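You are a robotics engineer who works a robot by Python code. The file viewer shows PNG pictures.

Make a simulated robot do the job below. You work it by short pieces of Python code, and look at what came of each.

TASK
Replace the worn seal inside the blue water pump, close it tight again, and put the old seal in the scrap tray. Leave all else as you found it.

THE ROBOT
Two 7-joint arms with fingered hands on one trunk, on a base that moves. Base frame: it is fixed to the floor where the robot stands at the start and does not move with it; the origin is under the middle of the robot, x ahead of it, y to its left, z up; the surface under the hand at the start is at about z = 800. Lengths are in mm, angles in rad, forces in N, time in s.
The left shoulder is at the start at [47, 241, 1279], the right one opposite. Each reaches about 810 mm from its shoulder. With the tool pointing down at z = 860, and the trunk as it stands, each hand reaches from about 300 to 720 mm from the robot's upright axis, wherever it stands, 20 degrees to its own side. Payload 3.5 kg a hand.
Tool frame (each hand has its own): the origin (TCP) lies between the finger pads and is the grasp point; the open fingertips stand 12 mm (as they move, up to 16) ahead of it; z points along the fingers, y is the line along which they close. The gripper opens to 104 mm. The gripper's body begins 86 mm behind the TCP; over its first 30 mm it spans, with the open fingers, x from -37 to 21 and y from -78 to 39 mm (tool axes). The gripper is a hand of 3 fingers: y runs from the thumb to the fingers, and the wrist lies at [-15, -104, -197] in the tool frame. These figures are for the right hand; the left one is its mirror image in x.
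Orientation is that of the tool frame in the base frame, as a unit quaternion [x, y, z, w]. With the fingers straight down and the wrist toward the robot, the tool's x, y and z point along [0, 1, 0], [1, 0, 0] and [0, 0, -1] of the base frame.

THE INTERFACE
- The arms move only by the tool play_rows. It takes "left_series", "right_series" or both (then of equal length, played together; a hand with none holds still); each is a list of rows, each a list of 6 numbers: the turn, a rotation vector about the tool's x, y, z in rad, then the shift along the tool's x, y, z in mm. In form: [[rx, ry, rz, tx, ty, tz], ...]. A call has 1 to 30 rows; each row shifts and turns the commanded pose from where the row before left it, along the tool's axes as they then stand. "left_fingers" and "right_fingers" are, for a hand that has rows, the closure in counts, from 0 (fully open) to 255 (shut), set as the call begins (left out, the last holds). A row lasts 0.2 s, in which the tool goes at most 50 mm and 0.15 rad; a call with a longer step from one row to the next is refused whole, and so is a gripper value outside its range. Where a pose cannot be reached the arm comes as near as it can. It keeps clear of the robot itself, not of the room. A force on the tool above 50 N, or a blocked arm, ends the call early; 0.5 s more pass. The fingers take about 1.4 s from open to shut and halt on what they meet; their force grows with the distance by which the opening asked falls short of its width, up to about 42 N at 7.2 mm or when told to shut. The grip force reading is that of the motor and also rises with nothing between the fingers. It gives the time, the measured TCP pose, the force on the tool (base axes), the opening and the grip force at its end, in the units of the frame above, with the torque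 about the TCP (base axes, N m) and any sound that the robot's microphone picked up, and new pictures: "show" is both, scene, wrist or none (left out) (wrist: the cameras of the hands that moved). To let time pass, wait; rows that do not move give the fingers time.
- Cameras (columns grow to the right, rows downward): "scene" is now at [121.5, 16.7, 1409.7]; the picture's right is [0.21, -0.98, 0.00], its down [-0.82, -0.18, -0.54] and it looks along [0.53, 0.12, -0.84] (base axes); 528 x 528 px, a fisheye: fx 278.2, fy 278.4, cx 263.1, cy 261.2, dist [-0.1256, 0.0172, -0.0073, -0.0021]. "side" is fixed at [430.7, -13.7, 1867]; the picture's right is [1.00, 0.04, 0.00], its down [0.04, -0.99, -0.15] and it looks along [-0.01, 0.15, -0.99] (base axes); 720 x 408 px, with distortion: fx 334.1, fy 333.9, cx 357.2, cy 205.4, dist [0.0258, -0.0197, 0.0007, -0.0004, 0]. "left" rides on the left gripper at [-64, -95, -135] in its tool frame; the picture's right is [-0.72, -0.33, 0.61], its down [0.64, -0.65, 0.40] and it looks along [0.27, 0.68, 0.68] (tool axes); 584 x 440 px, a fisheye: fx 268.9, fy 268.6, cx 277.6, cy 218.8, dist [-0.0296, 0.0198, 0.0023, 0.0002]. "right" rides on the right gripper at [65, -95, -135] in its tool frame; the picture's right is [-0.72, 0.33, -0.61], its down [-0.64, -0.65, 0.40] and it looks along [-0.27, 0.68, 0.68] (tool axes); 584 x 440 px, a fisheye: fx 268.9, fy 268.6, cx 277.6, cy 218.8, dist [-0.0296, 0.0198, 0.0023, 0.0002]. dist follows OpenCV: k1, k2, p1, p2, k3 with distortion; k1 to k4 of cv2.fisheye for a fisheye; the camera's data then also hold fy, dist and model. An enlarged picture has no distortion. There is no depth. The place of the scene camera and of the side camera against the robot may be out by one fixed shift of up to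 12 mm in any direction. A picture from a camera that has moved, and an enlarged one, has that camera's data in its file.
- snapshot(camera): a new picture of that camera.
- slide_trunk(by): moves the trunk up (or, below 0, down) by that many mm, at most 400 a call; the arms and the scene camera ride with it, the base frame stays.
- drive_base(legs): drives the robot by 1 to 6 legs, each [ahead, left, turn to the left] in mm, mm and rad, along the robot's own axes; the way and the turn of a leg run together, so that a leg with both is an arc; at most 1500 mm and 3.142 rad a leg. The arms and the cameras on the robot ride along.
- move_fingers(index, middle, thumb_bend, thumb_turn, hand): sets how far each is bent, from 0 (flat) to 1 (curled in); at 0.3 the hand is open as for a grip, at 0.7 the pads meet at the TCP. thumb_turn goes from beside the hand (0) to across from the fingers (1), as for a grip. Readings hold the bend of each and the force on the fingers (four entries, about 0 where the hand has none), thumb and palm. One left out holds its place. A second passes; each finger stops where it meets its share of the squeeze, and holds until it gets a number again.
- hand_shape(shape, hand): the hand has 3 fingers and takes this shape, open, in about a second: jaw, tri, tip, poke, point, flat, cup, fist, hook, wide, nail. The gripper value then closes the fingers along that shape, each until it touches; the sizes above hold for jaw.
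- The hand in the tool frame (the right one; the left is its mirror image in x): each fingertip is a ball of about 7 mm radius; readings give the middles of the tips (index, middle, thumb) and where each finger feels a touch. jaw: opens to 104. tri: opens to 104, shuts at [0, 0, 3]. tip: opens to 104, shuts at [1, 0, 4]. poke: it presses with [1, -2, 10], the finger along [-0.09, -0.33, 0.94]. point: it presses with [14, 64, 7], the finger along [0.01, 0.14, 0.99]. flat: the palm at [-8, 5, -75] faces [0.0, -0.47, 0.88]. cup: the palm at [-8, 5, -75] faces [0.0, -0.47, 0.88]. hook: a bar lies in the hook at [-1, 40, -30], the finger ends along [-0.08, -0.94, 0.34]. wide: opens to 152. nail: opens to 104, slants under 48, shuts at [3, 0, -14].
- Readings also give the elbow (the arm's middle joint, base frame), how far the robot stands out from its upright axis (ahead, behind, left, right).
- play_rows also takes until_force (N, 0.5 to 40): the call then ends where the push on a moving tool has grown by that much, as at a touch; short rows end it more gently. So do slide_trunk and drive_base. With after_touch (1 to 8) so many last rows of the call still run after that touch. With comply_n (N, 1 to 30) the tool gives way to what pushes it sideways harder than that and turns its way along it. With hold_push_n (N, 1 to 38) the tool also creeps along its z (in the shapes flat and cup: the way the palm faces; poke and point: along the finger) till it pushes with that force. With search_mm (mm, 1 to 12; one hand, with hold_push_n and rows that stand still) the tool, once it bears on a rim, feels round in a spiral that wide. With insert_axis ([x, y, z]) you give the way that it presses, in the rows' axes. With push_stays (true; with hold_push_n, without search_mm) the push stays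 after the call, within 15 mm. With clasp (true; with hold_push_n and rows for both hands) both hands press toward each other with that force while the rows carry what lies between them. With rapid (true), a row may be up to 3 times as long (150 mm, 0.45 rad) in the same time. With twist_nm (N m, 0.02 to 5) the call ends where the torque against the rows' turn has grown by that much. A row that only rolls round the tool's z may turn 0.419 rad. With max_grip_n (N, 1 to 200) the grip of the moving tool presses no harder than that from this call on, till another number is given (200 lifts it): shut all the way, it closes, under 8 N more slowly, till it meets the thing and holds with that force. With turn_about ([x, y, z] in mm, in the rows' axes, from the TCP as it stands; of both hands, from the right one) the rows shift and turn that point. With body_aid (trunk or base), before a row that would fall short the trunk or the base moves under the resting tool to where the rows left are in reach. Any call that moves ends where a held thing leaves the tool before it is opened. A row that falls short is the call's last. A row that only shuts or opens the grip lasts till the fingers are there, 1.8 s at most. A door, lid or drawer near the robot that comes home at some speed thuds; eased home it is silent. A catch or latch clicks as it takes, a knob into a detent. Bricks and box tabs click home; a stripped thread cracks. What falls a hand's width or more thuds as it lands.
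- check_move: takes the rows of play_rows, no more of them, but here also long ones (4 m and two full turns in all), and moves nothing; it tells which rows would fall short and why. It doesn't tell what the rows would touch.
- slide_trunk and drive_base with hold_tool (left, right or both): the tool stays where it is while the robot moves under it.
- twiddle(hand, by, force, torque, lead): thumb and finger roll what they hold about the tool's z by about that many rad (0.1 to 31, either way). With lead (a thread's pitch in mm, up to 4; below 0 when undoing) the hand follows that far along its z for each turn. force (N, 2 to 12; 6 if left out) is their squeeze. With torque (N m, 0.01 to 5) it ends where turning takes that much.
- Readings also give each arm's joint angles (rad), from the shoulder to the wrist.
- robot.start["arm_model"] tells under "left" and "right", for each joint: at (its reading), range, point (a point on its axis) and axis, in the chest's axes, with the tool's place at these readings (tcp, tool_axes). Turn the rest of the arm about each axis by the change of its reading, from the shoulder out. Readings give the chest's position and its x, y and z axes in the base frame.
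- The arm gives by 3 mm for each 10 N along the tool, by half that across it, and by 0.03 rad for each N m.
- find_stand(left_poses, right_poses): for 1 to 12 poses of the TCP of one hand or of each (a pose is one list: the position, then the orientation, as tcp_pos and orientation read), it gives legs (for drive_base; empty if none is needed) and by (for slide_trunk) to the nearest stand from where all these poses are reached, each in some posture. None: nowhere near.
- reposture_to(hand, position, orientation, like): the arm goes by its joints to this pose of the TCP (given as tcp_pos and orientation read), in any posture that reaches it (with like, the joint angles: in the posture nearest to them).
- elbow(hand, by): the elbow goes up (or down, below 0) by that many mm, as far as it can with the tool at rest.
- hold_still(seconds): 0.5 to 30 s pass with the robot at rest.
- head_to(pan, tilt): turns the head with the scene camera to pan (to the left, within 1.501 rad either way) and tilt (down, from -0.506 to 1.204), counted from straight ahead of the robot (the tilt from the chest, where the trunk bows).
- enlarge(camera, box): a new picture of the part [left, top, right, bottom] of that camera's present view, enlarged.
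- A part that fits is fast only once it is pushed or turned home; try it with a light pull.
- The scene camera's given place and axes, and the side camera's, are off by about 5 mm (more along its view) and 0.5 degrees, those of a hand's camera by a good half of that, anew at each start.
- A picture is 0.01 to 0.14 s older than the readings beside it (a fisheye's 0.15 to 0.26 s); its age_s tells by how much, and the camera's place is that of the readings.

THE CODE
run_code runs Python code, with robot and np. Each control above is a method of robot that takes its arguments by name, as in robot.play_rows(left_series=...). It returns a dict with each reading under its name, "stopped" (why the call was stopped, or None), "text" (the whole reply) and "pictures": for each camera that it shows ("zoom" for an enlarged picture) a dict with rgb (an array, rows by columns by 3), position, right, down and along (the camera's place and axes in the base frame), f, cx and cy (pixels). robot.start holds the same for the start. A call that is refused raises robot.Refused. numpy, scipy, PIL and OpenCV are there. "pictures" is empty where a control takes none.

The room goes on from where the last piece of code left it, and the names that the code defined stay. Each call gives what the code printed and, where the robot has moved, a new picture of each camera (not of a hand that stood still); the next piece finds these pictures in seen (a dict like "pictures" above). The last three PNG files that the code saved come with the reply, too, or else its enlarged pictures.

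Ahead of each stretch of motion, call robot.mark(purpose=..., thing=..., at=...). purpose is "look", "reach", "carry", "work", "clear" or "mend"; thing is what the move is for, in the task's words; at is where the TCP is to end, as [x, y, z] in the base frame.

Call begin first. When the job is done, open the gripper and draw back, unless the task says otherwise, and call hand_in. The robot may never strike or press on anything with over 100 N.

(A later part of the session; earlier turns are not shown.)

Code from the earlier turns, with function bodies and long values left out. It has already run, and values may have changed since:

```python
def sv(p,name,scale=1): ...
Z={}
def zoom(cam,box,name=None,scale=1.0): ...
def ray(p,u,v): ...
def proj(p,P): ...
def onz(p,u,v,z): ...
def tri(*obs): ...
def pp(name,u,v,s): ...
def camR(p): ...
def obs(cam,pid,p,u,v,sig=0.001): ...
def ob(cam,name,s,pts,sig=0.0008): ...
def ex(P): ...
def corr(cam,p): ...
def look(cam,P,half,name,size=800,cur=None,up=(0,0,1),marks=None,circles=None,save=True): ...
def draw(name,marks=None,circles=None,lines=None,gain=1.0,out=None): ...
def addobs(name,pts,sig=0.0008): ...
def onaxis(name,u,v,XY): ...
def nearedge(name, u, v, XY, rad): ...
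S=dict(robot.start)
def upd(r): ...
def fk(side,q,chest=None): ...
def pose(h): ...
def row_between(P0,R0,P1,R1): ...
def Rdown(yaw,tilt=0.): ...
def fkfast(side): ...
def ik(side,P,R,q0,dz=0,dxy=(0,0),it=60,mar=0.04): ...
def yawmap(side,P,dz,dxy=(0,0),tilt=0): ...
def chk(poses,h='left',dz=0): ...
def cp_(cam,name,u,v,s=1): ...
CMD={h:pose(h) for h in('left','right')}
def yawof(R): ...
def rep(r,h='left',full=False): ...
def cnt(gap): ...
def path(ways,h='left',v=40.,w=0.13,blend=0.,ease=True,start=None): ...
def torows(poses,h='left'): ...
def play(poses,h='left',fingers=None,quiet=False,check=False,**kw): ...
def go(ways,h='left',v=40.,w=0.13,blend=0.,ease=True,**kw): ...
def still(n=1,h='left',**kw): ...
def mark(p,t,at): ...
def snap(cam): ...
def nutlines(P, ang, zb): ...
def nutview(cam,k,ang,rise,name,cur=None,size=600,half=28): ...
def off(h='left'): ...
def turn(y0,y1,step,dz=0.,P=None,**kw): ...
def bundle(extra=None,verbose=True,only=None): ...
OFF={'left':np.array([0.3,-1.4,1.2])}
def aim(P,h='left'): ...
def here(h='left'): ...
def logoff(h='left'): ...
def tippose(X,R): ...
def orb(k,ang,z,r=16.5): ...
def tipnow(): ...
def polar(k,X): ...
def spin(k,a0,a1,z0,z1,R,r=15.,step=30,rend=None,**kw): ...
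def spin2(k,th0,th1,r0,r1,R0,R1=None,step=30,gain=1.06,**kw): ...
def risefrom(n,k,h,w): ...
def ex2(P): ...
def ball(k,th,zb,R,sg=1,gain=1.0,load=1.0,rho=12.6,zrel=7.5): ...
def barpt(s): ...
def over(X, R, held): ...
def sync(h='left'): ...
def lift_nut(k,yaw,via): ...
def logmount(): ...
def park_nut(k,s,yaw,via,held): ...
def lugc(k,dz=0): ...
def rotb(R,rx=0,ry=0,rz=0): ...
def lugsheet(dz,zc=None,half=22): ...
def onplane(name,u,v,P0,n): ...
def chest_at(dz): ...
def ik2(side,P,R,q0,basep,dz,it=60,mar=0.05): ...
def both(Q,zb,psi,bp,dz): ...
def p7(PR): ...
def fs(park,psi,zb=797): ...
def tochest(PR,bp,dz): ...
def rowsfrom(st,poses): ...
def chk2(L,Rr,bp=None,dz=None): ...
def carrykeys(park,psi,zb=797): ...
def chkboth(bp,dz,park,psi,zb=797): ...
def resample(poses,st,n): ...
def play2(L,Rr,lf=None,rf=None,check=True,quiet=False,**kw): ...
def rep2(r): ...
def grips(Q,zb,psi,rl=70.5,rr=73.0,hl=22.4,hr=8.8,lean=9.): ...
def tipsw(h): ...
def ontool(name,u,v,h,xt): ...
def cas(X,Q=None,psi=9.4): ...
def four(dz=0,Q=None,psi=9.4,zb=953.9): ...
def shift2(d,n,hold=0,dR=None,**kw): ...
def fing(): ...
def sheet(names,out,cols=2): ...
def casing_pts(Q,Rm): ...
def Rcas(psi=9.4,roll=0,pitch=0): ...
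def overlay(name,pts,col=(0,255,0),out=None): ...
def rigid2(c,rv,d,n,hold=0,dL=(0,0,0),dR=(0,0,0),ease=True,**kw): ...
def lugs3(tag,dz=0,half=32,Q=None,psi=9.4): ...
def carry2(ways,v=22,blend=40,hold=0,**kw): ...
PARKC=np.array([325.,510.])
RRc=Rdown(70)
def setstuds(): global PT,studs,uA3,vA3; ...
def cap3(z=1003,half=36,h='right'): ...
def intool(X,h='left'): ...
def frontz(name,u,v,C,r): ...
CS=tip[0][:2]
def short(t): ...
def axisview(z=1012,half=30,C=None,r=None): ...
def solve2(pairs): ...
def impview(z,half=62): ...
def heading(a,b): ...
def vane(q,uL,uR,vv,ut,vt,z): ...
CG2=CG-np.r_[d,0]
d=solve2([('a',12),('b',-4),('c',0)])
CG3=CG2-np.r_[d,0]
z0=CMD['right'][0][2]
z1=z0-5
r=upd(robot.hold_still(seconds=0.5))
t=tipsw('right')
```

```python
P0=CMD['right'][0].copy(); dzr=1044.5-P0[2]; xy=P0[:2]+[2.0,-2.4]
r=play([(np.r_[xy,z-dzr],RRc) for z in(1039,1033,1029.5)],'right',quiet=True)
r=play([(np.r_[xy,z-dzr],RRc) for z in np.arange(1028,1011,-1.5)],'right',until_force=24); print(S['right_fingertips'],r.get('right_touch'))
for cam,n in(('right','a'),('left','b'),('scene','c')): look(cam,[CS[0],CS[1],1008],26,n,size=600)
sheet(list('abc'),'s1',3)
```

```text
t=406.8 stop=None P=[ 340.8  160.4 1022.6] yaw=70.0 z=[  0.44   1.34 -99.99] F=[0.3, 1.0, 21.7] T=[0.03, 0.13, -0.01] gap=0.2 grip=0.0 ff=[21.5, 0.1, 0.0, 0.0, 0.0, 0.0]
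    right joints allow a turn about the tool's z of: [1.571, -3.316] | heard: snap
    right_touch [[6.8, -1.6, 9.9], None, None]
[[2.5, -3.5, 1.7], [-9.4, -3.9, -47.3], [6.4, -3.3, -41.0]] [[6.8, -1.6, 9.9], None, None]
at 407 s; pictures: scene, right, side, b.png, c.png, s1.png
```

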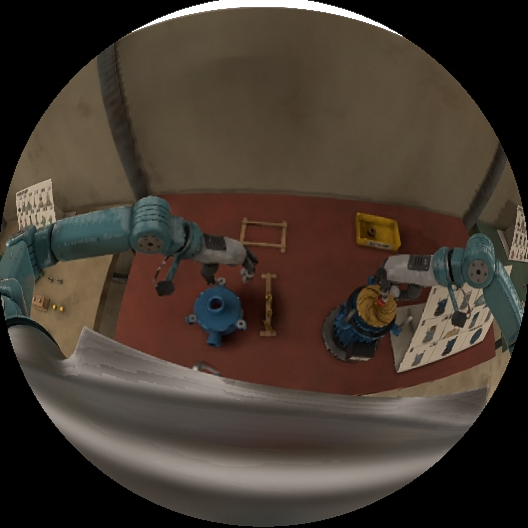

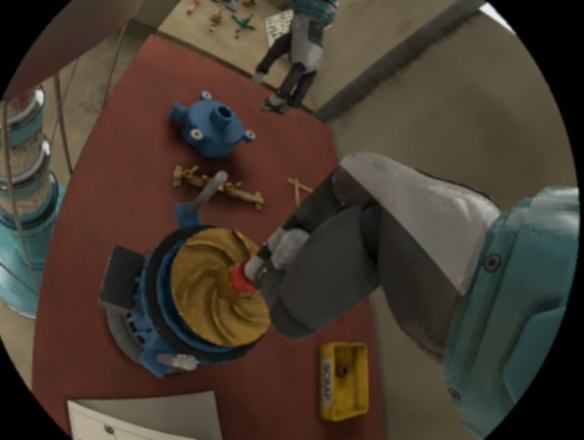

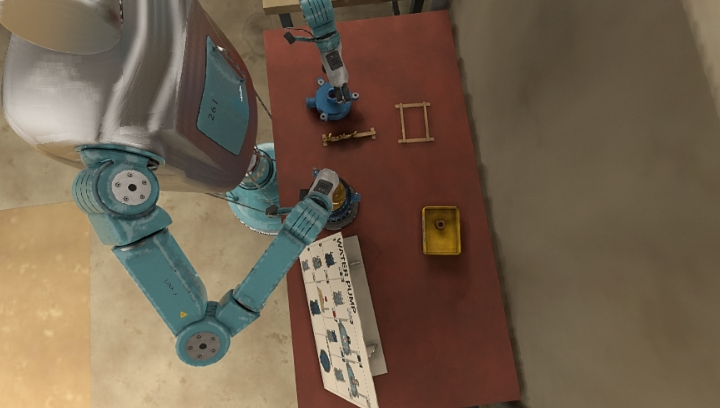

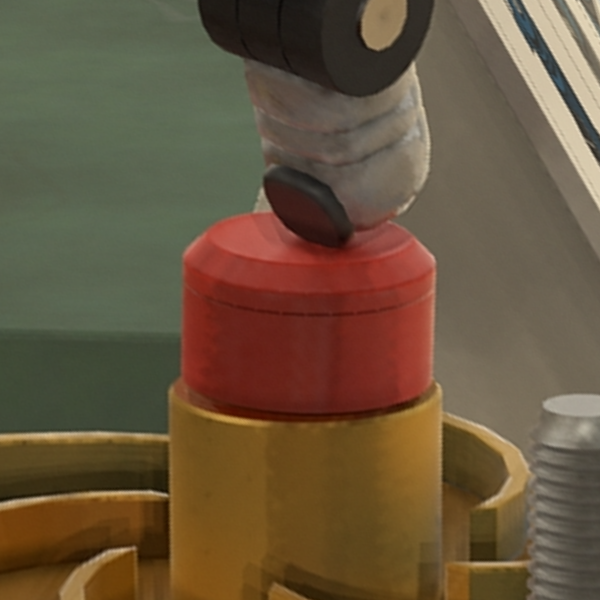

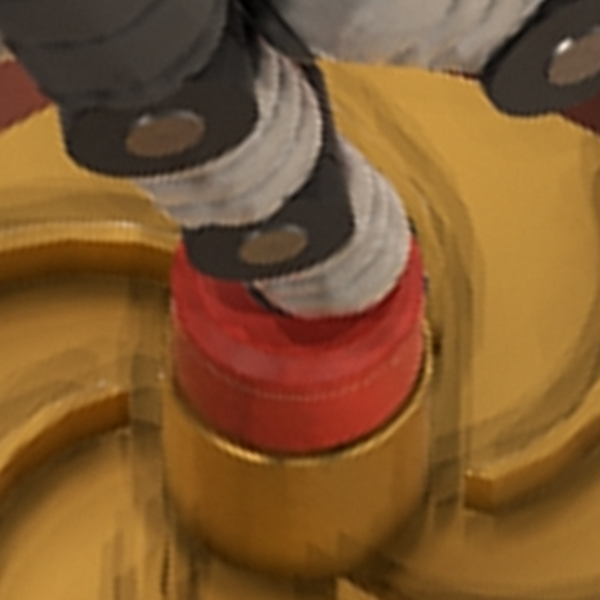

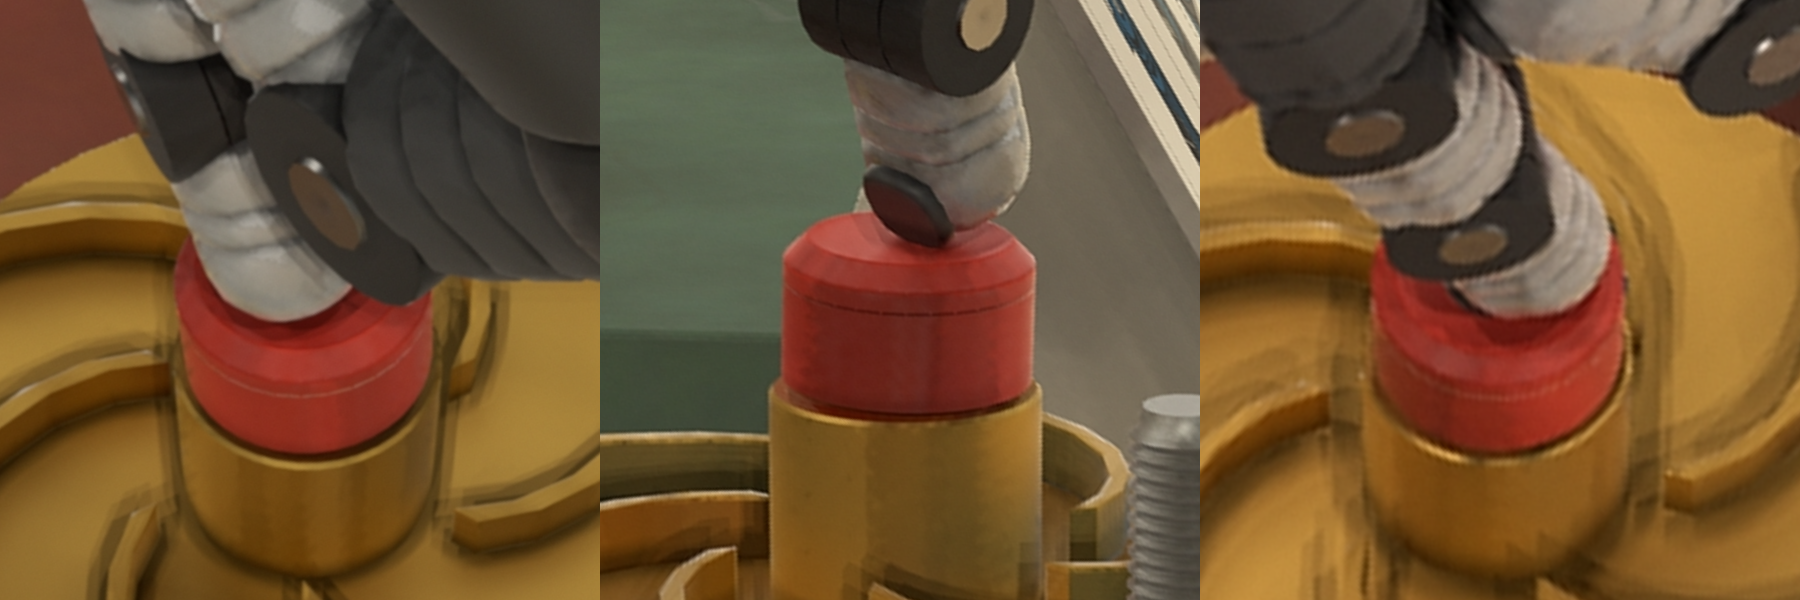

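```python
for cam,n in(('scene','a'),('left','b'),('side','c')): look(cam,[PARKC[0],PARKC[1],845],100,n,size=1000)
```

```text
at 407 s; pictures: a.png, b.png, c.png
```

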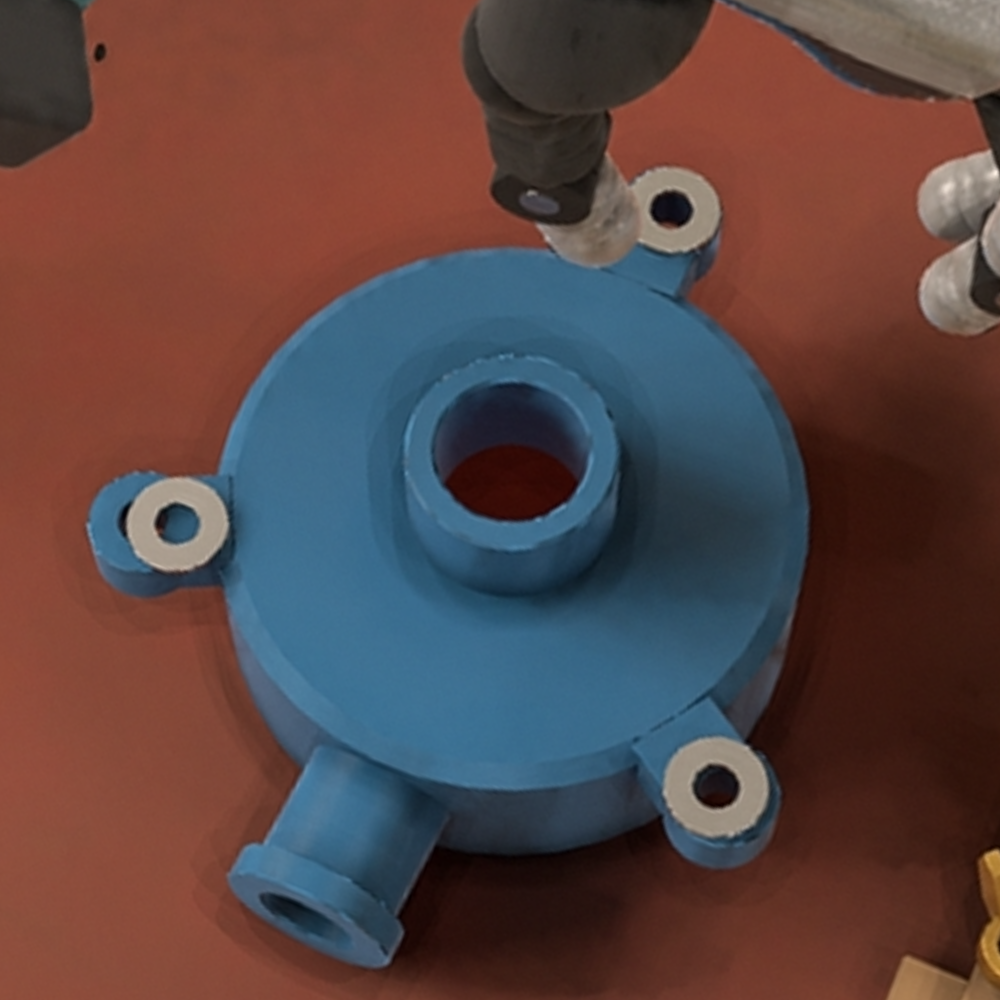

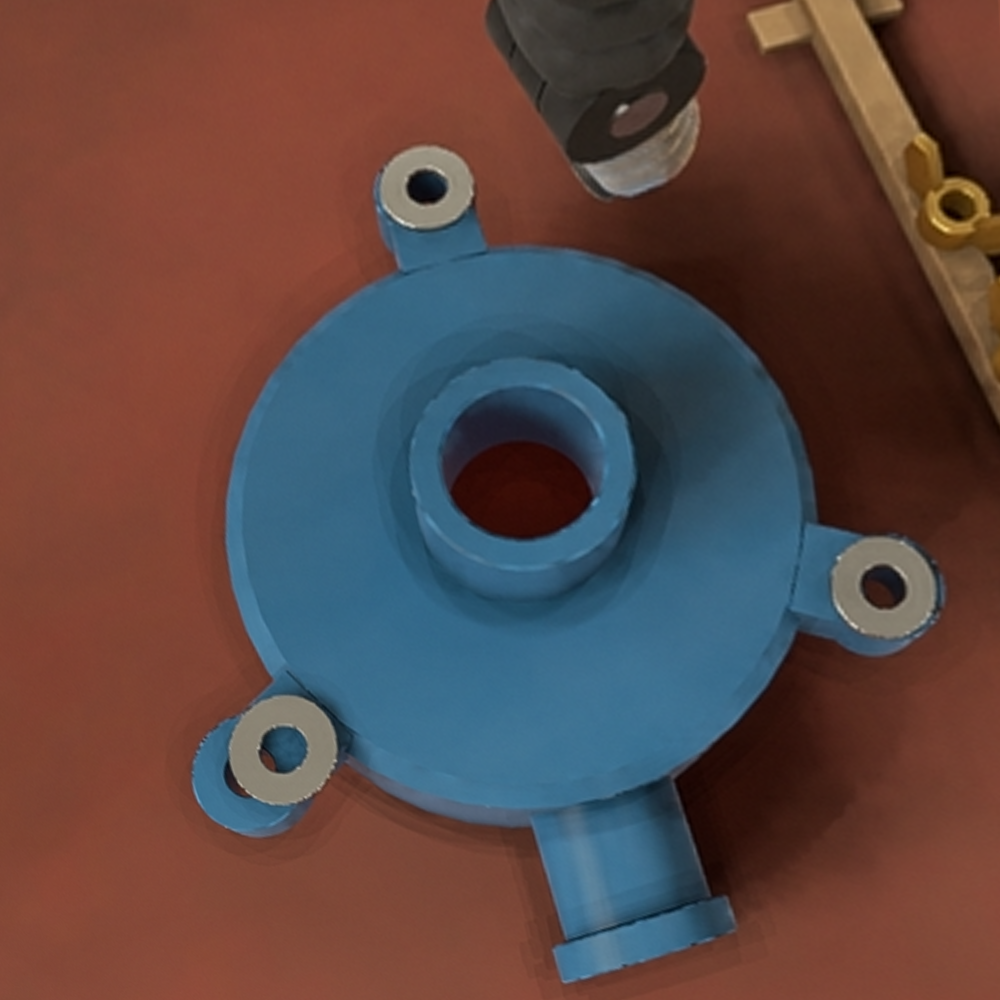

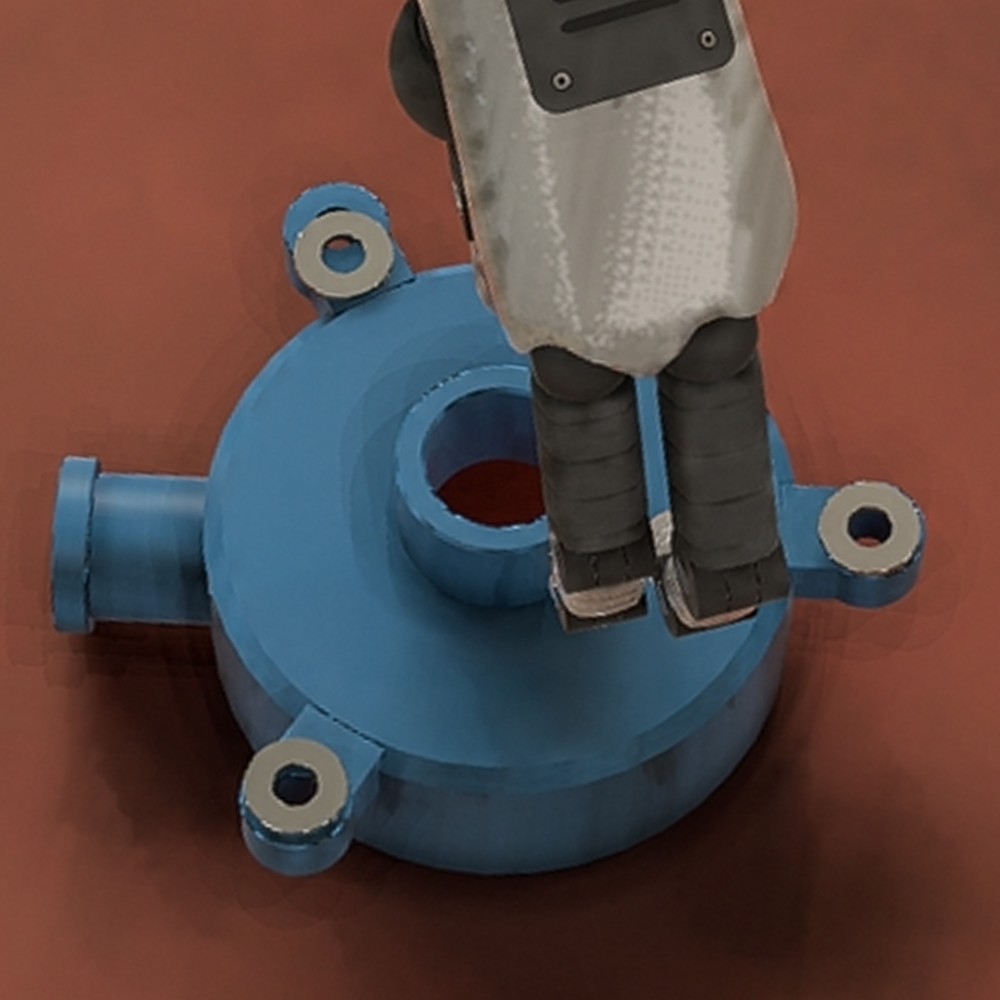

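```python
WA=tri((Z['a'],671,209),(Z['b'],427,186),(Z['c'],870,526)); WB=tri((Z['a'],178,523),(Z['b'],284,749),(Z['c'],343,252)); WC=tri((Z['a'],716,786),(Z['b'],884,586),(Z['c'],295,784))
BO=tri((Z['a'],512,451),(Z['b'],524,463),(Z['c'],496,456))
print(WA,WB,WC,BO,sep='\n')
Q=BO[0][:2]
print('boss base',frontz('a',512,594,Q,21),frontz('b',523,599,Q,21),frontz('c',497,606,Q,21))
print('top rim',frontz('a',512,762,Q,56),frontz('b',520,790,Q,56),frontz('c',497,766,Q,56))
print('chamfer low',frontz('a',512,789,Q,60),frontz('b',520,808,Q,60),frontz('c',497,787,Q,60))
print('bottom',frontz('a',512,855,Q,60),frontz('b',520,828,Q,60),frontz('c',497,874,Q,60))
print([heading(Q,w[0]) for w in(WA,WB,WC)],[np.linalg.norm(w[0][:2]-Q) for w in(WA,WB,WC)])
for k,w in zip('ABC',(WA,WB,WC)): look('left',w[0],22,'w'+k,size=600)
sheet(['wA','wB','wC'],'s1',3)
```

```text
(array([398.27, 516.45, 847.  ]), [1.11, 1.61, 0.59])
(array([282.66, 557.71, 849.01]), [1.06, 1.78, 0.96])
(array([296.85, 439.95, 848.87]), [0.92, 1.34, 0.89])
(array([324.37, 506.48, 870.44]), [1.13, 1.58, 0.59])
boss base 852.2 847.4 846.3
top rim 852.7 835.6 846.9
chamfer low 848.7 841.5 845.8
bottom 808.9 798.6 803.2
[np.float64(7.680607622731104), np.float64(129.15169693505746), np.float64(-112.47409414602588)] [np.float64(74.57045014019461), np.float64(66.05842767936784), np.float64(71.99916180373813)]
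at 407 s; pictures: wB.png, wC.png, s1.png
```

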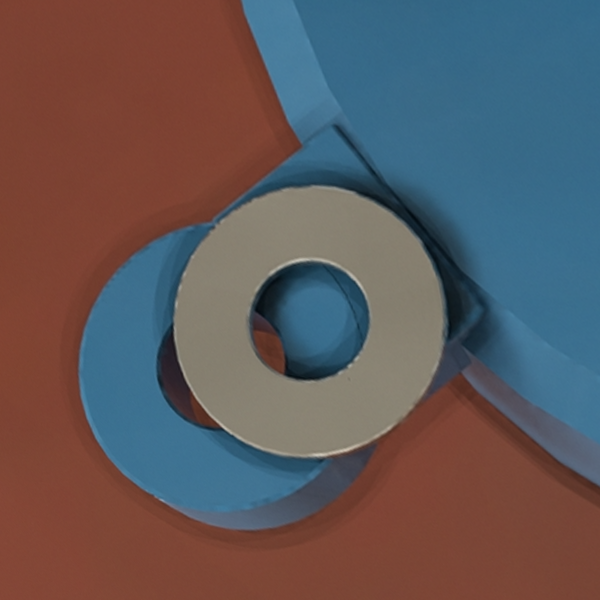

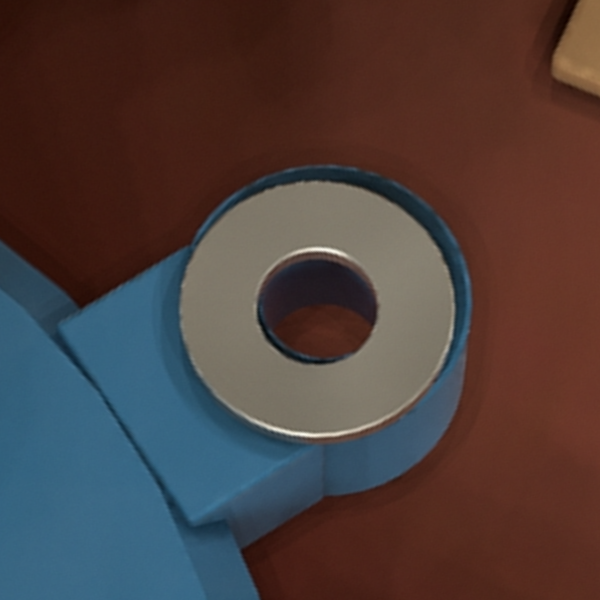

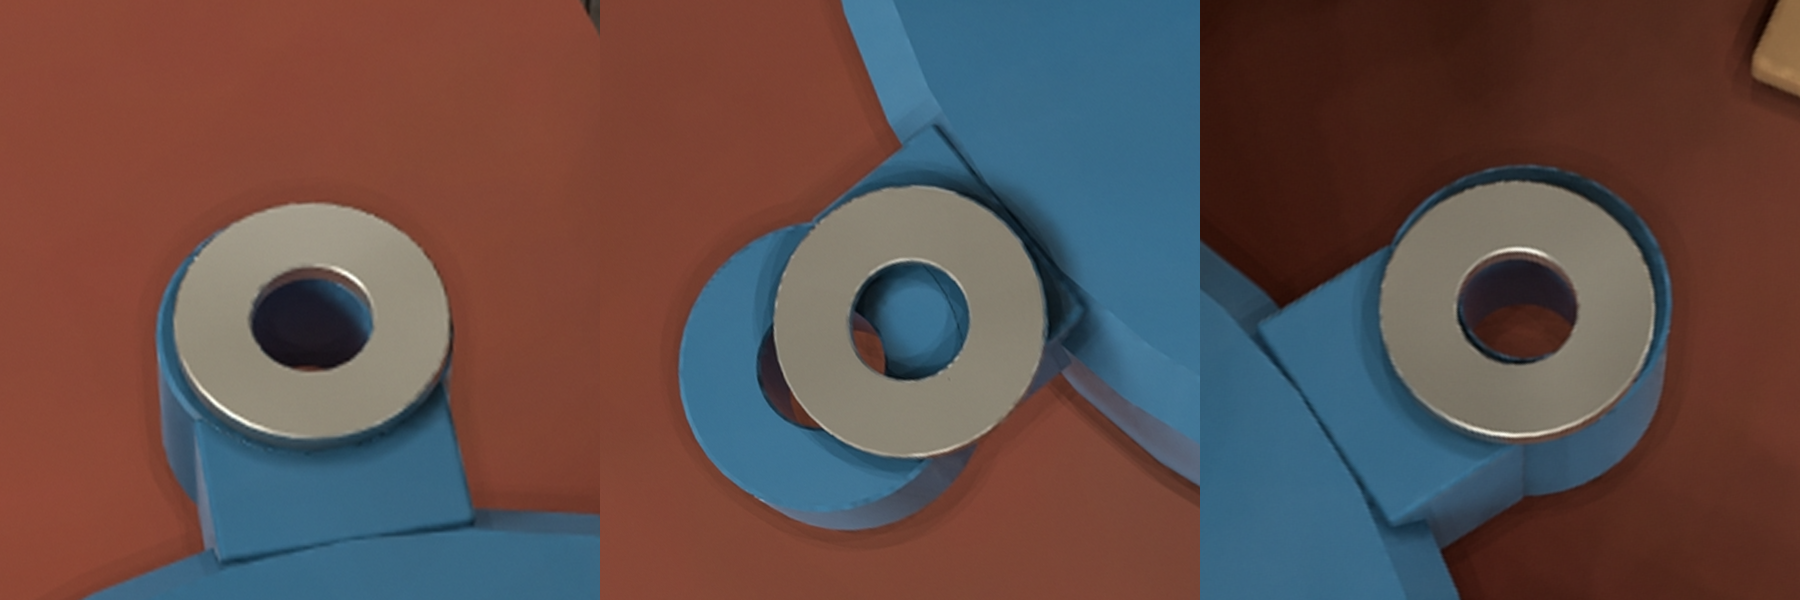

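```python
QP=np.array([324.6,505.8]); PSIP=8.3
W={'A':WA[0][:2].copy(),'B':WB[0][:2].copy(),'C':WC[0][:2].copy()}
KT=np.array([2.4,3.0,9.5]); RP=Rdown(78)
OFF['right']=np.array([1.6,-0.5,0.0])+[0,0,dzr]; print(OFF['right'],CMD['right'][0])
def pokeP(xy,z): return aim(over([xy[0],xy[1],z],RP,KT),'right')
PR=CMD['right'][0]
LW=np.array([462.,575,935]); RLw=Rdown(PSIP-90)
Rr=path([(PR+[0,0,52],RRc),(np.array([300,330,1055.]),RP),(pokeP(W['B']+[0,-10],900),RP),(pokeP(W['B'],856),RP)],'right',v=38,blend=22); Rr+=[Rr[-1]]
L=path([(LW,RLw)],'left',v=28); L=L+[L[-1]]*(len(Rr)-len(L))
X=[pokeP(W['A'],846),pokeP(W['C'],846)]
print(short(chk2([(LW,RLw)]*5,[Rr[5],Rr[12],Rr[-1]]+[(x,RP) for x in X])))
mark('reach','washer (slide it onto the casing top)',over([*W['B'],846],RP,KT))
r=play2(L,Rr)
def pokeview(xy,z=850,half=26):
    t=tipsw('right')[:1]
    for cam,n in(('right','a'),('left','b'),('scene','c')): look(cam,[xy[0],xy[1],z],half,n,size=600,marks=t)
    sheet(list('abc'),'s1',3)
pokeview(W['B'])
look('scene',[CS[0],CS[1],1005],20,'f',size=600)
```

```text
[ 1.6 -0.5 -0.5] [ 338.64  156.45 1012.  ]
every row is in reach
t 410.6 stop None
 l: P=[465.6 571.6 936.9] d=[ 3.6 -3.4  1.9] yaw=-82.1 z=[ 1.04 -0.53] F=[0.2, 0.0, 0.1] T=[-0.02, -0.03, 0.01] gap=46.4 grip=0.1 ff=[0.0, 0.0, 0.0, 0.0, 0.0, 0.0] elbow=[214.8, 778.0, 1215.1]
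 r: P=[281.5 554.8 866. ] d=[-1.29  0.02  0.  ] yaw=78.2 z=[-0.14  0.62] F=[-0.8, -0.1, -1.2] T=[-0.01, -0.03, 0.0] gap=0.2 grip=0.1 ff=[0.0, 0.1, 0.1, 0.0, 0.1, 0.1] elbow=[221.4, 177.4, 1115.9]
at 411 s; pictures: scene, right, left, side, c.png, s1.png, f.png
```

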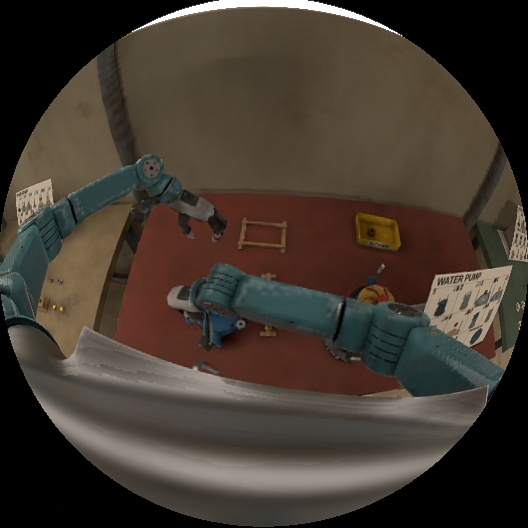

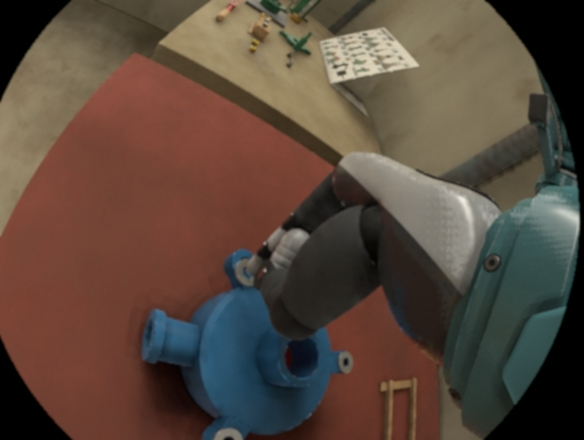

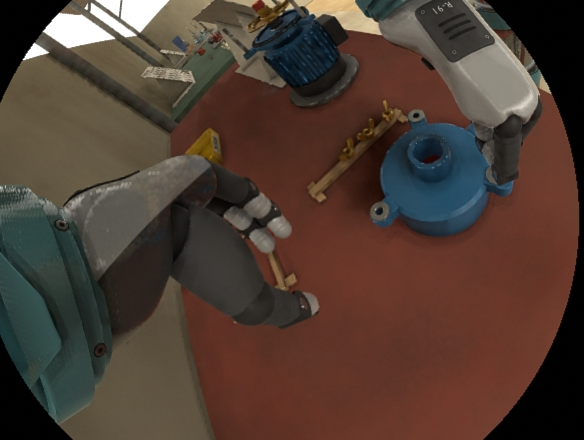

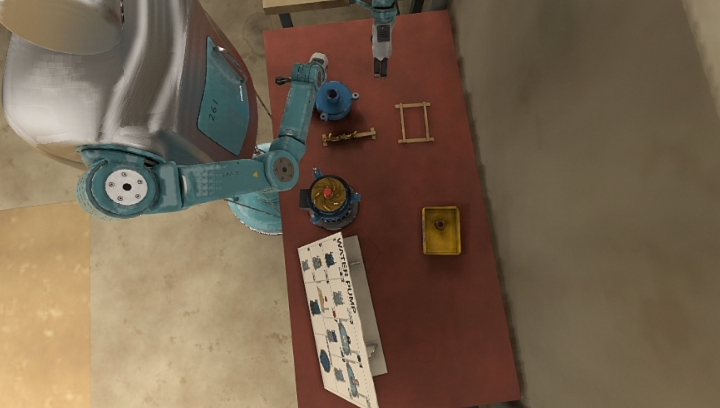

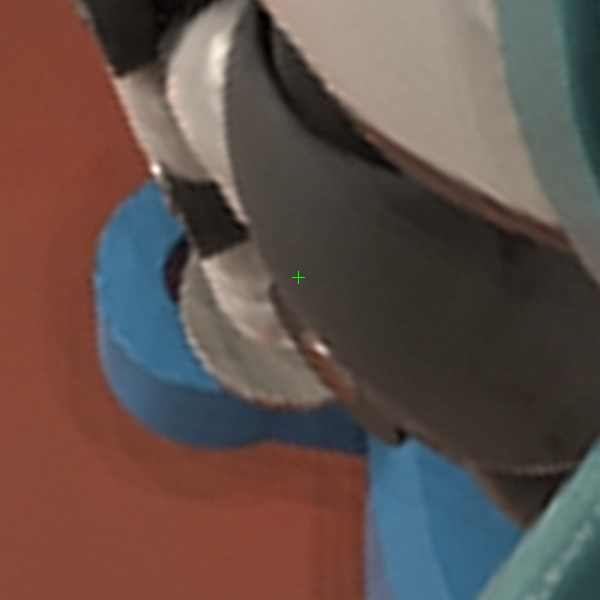

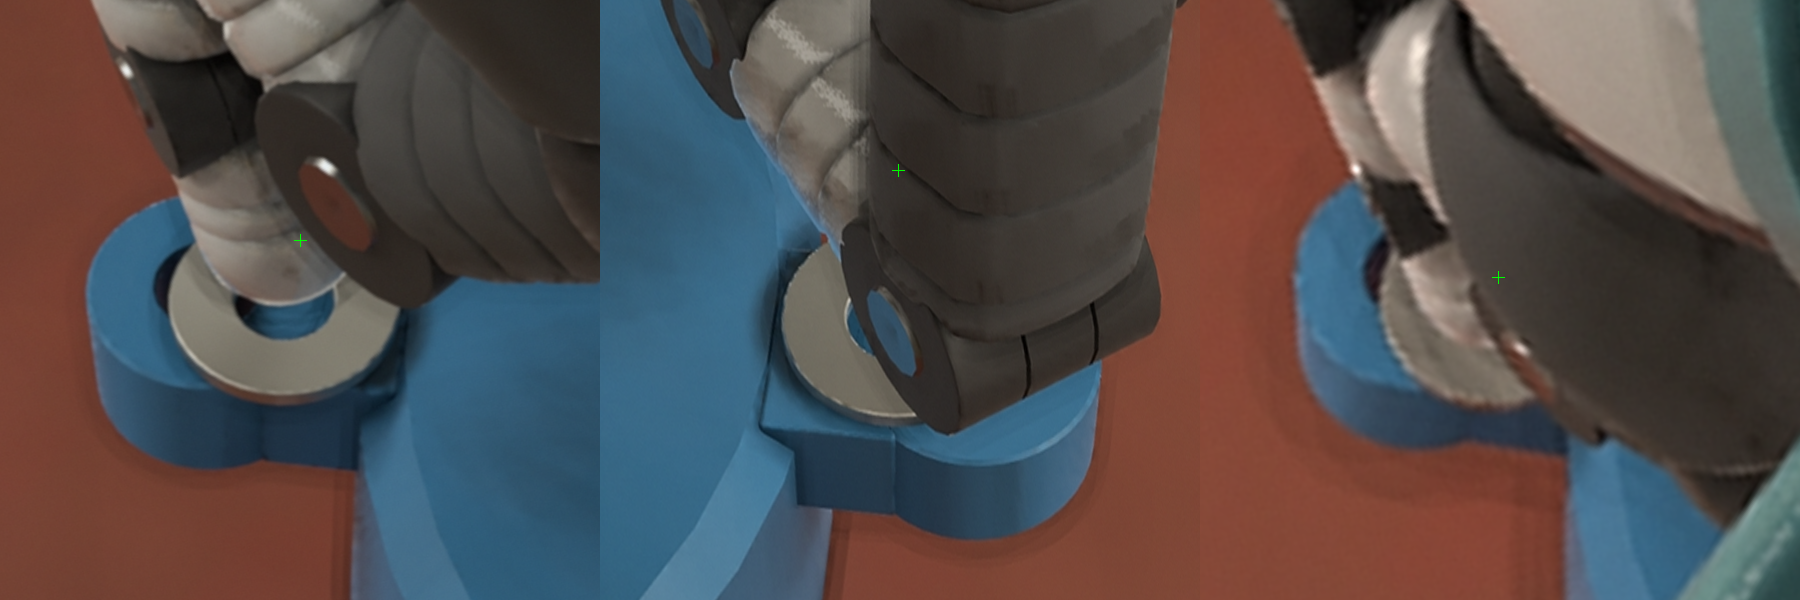

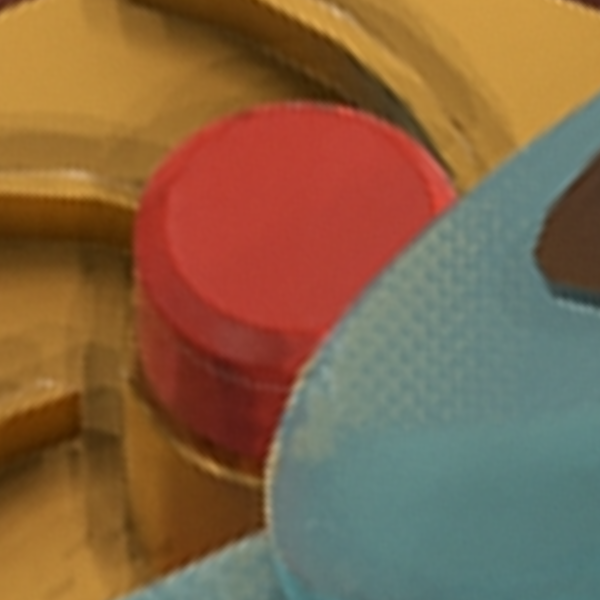

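```python
print(W, KT, OFF, CMD)
print(pose('right'))
```

```text
{'A': array([398.27, 516.45]), 'B': array([282.66, 557.71]), 'C': array([296.85, 439.95])} [2.4 3.  9.5] {'left': array([ 1.2, -1.6,  1.9]), 'right': array([ 1.6, -0.5, -0.5])} {'left': (array([462., 575., 935.]), array([[ 0.99,  0.14,  0.  ],
       [ 0.14, -0.99,  0.  ],
       [ 0.  ,  0.  , -1.  ]])), 'right': (array([282.79, 554.78, 866.  ]), array([[-0.98,  0.21,  0.  ],
       [ 0.21,  0.98,  0.  ],
       [ 0.  ,  0.  , -1.  ]]))}
(array([281.5, 554.8, 866. ]), array([[-0.98,  0.2 , -0.  ],
       [ 0.2 ,  0.98,  0.01],
       [ 0.  ,  0.01, -1.  ]]))
at 411 s; pictures: none, as the robot has not moved
```

```python
pokeview(W['B'],848,40)
print(tipsw('right'))
look('scene',[QP[0],QP[1],846],110,'s2',size=900)
look('side',[QP[0],QP[1],846],110,'s3',size=900)
```

```text
[array([279.85, 554.75, 863.5 ]), array([289.97, 548.77, 913.25]), array([274.62, 552.63, 907.  ])]
at 411 s; pictures: s1.png, s2.png, s3.png
```

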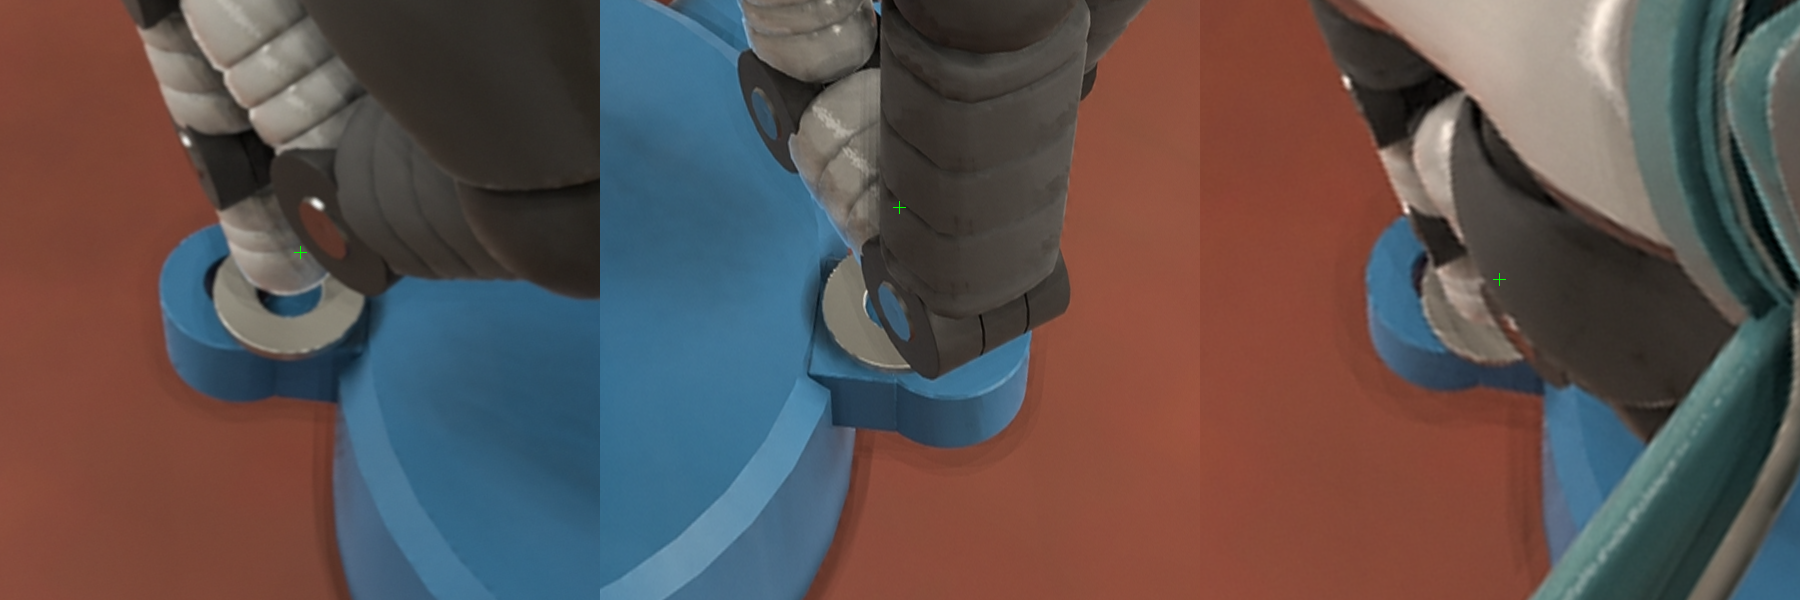

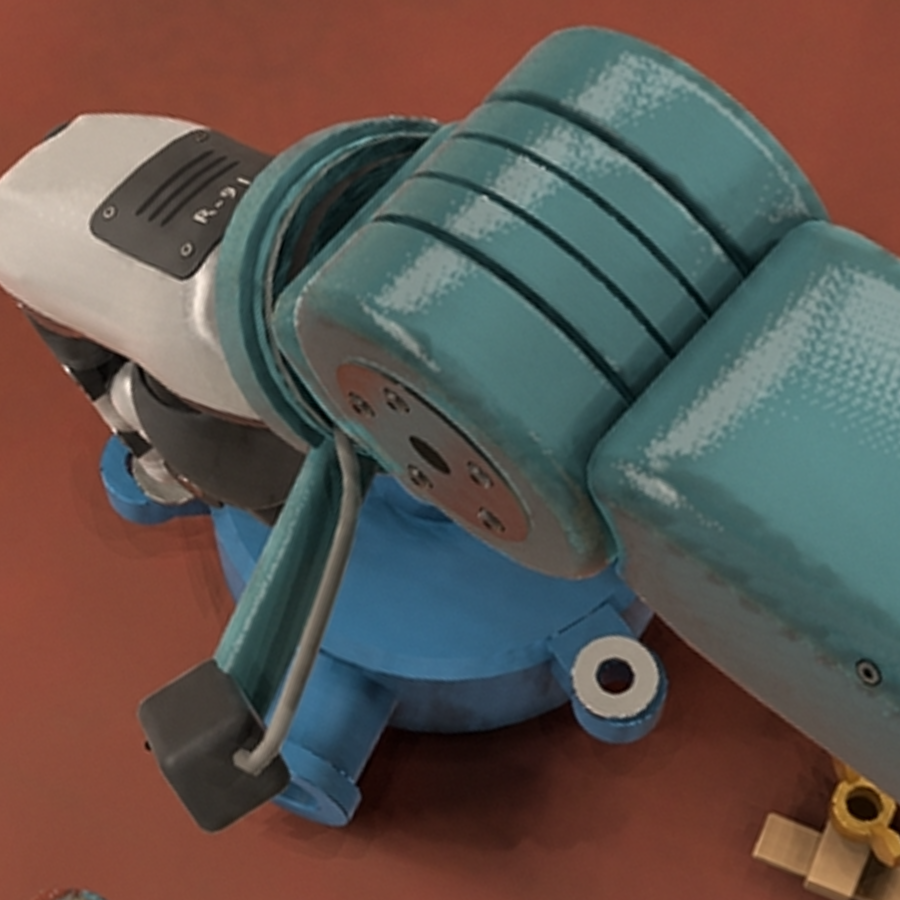

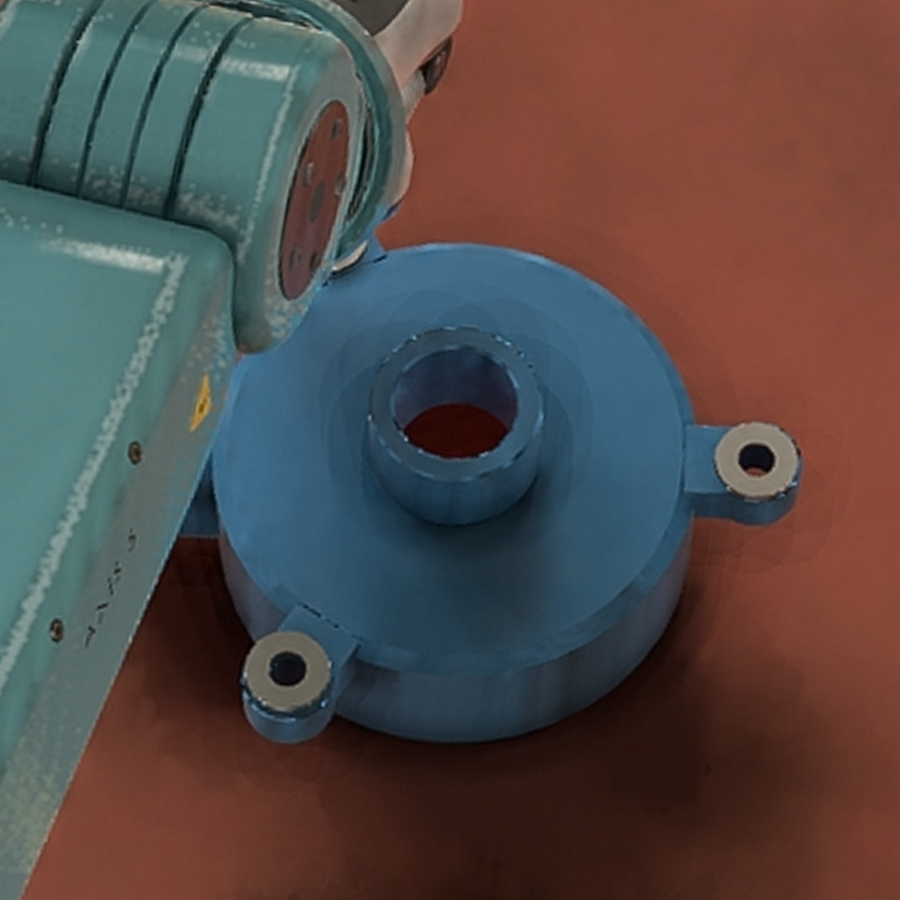

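```python
Pb=CMD['right'][0].copy(); offR=OFF['right'].copy()
tgt=Pb.copy(); tgt[2]=Pb[2]-14
mark('reach','washer',tgt)
r=play(path([(tgt,RP)],'right',v=2.5,ease=False),'right',until_force=1.5)
print(pose('right')[0],CMD['right'][0],tipsw('right')[0]); 
print({k:r[k] for k in r if 'touch' in k})
pokeview(W['B'],848,30)
```

```text
t=412.6 stop=stopped in row 6 (right hand): the force on the tool changed by as much as was asked; the commanded pose now lies on the row's line, as far along as the tool got P=[282.5 556.2 855.1] yaw=78.2 z=[  -0.14    0.62 -100.  ] F=[0.5, -1.0, 1.4] T=[0.0, -0.03, 0.04] gap=0.2 grip=0.0 ff=[1.0, 0.0, 0.0, 0.1, 0.0, 0.1]
    right joints allow a turn about the tool's z of: [0.175, -0.349] | stopped in row 6 (right hand): the force on the tool changed by as much as was asked; the commanded pose now lies on the row's line, as far along as the tool got
    right_touch [[4.5, 0.4, 10.0], None, None]
[282.5 556.2 855.1] [282.5 556.2 855.1] [280.82 556.98 851.71]
{'right_touch': [[4.5, 0.4, 10.0], None, None]}
at 413 s; pictures: scene, right, side, b.png, c.png, s1.png
```

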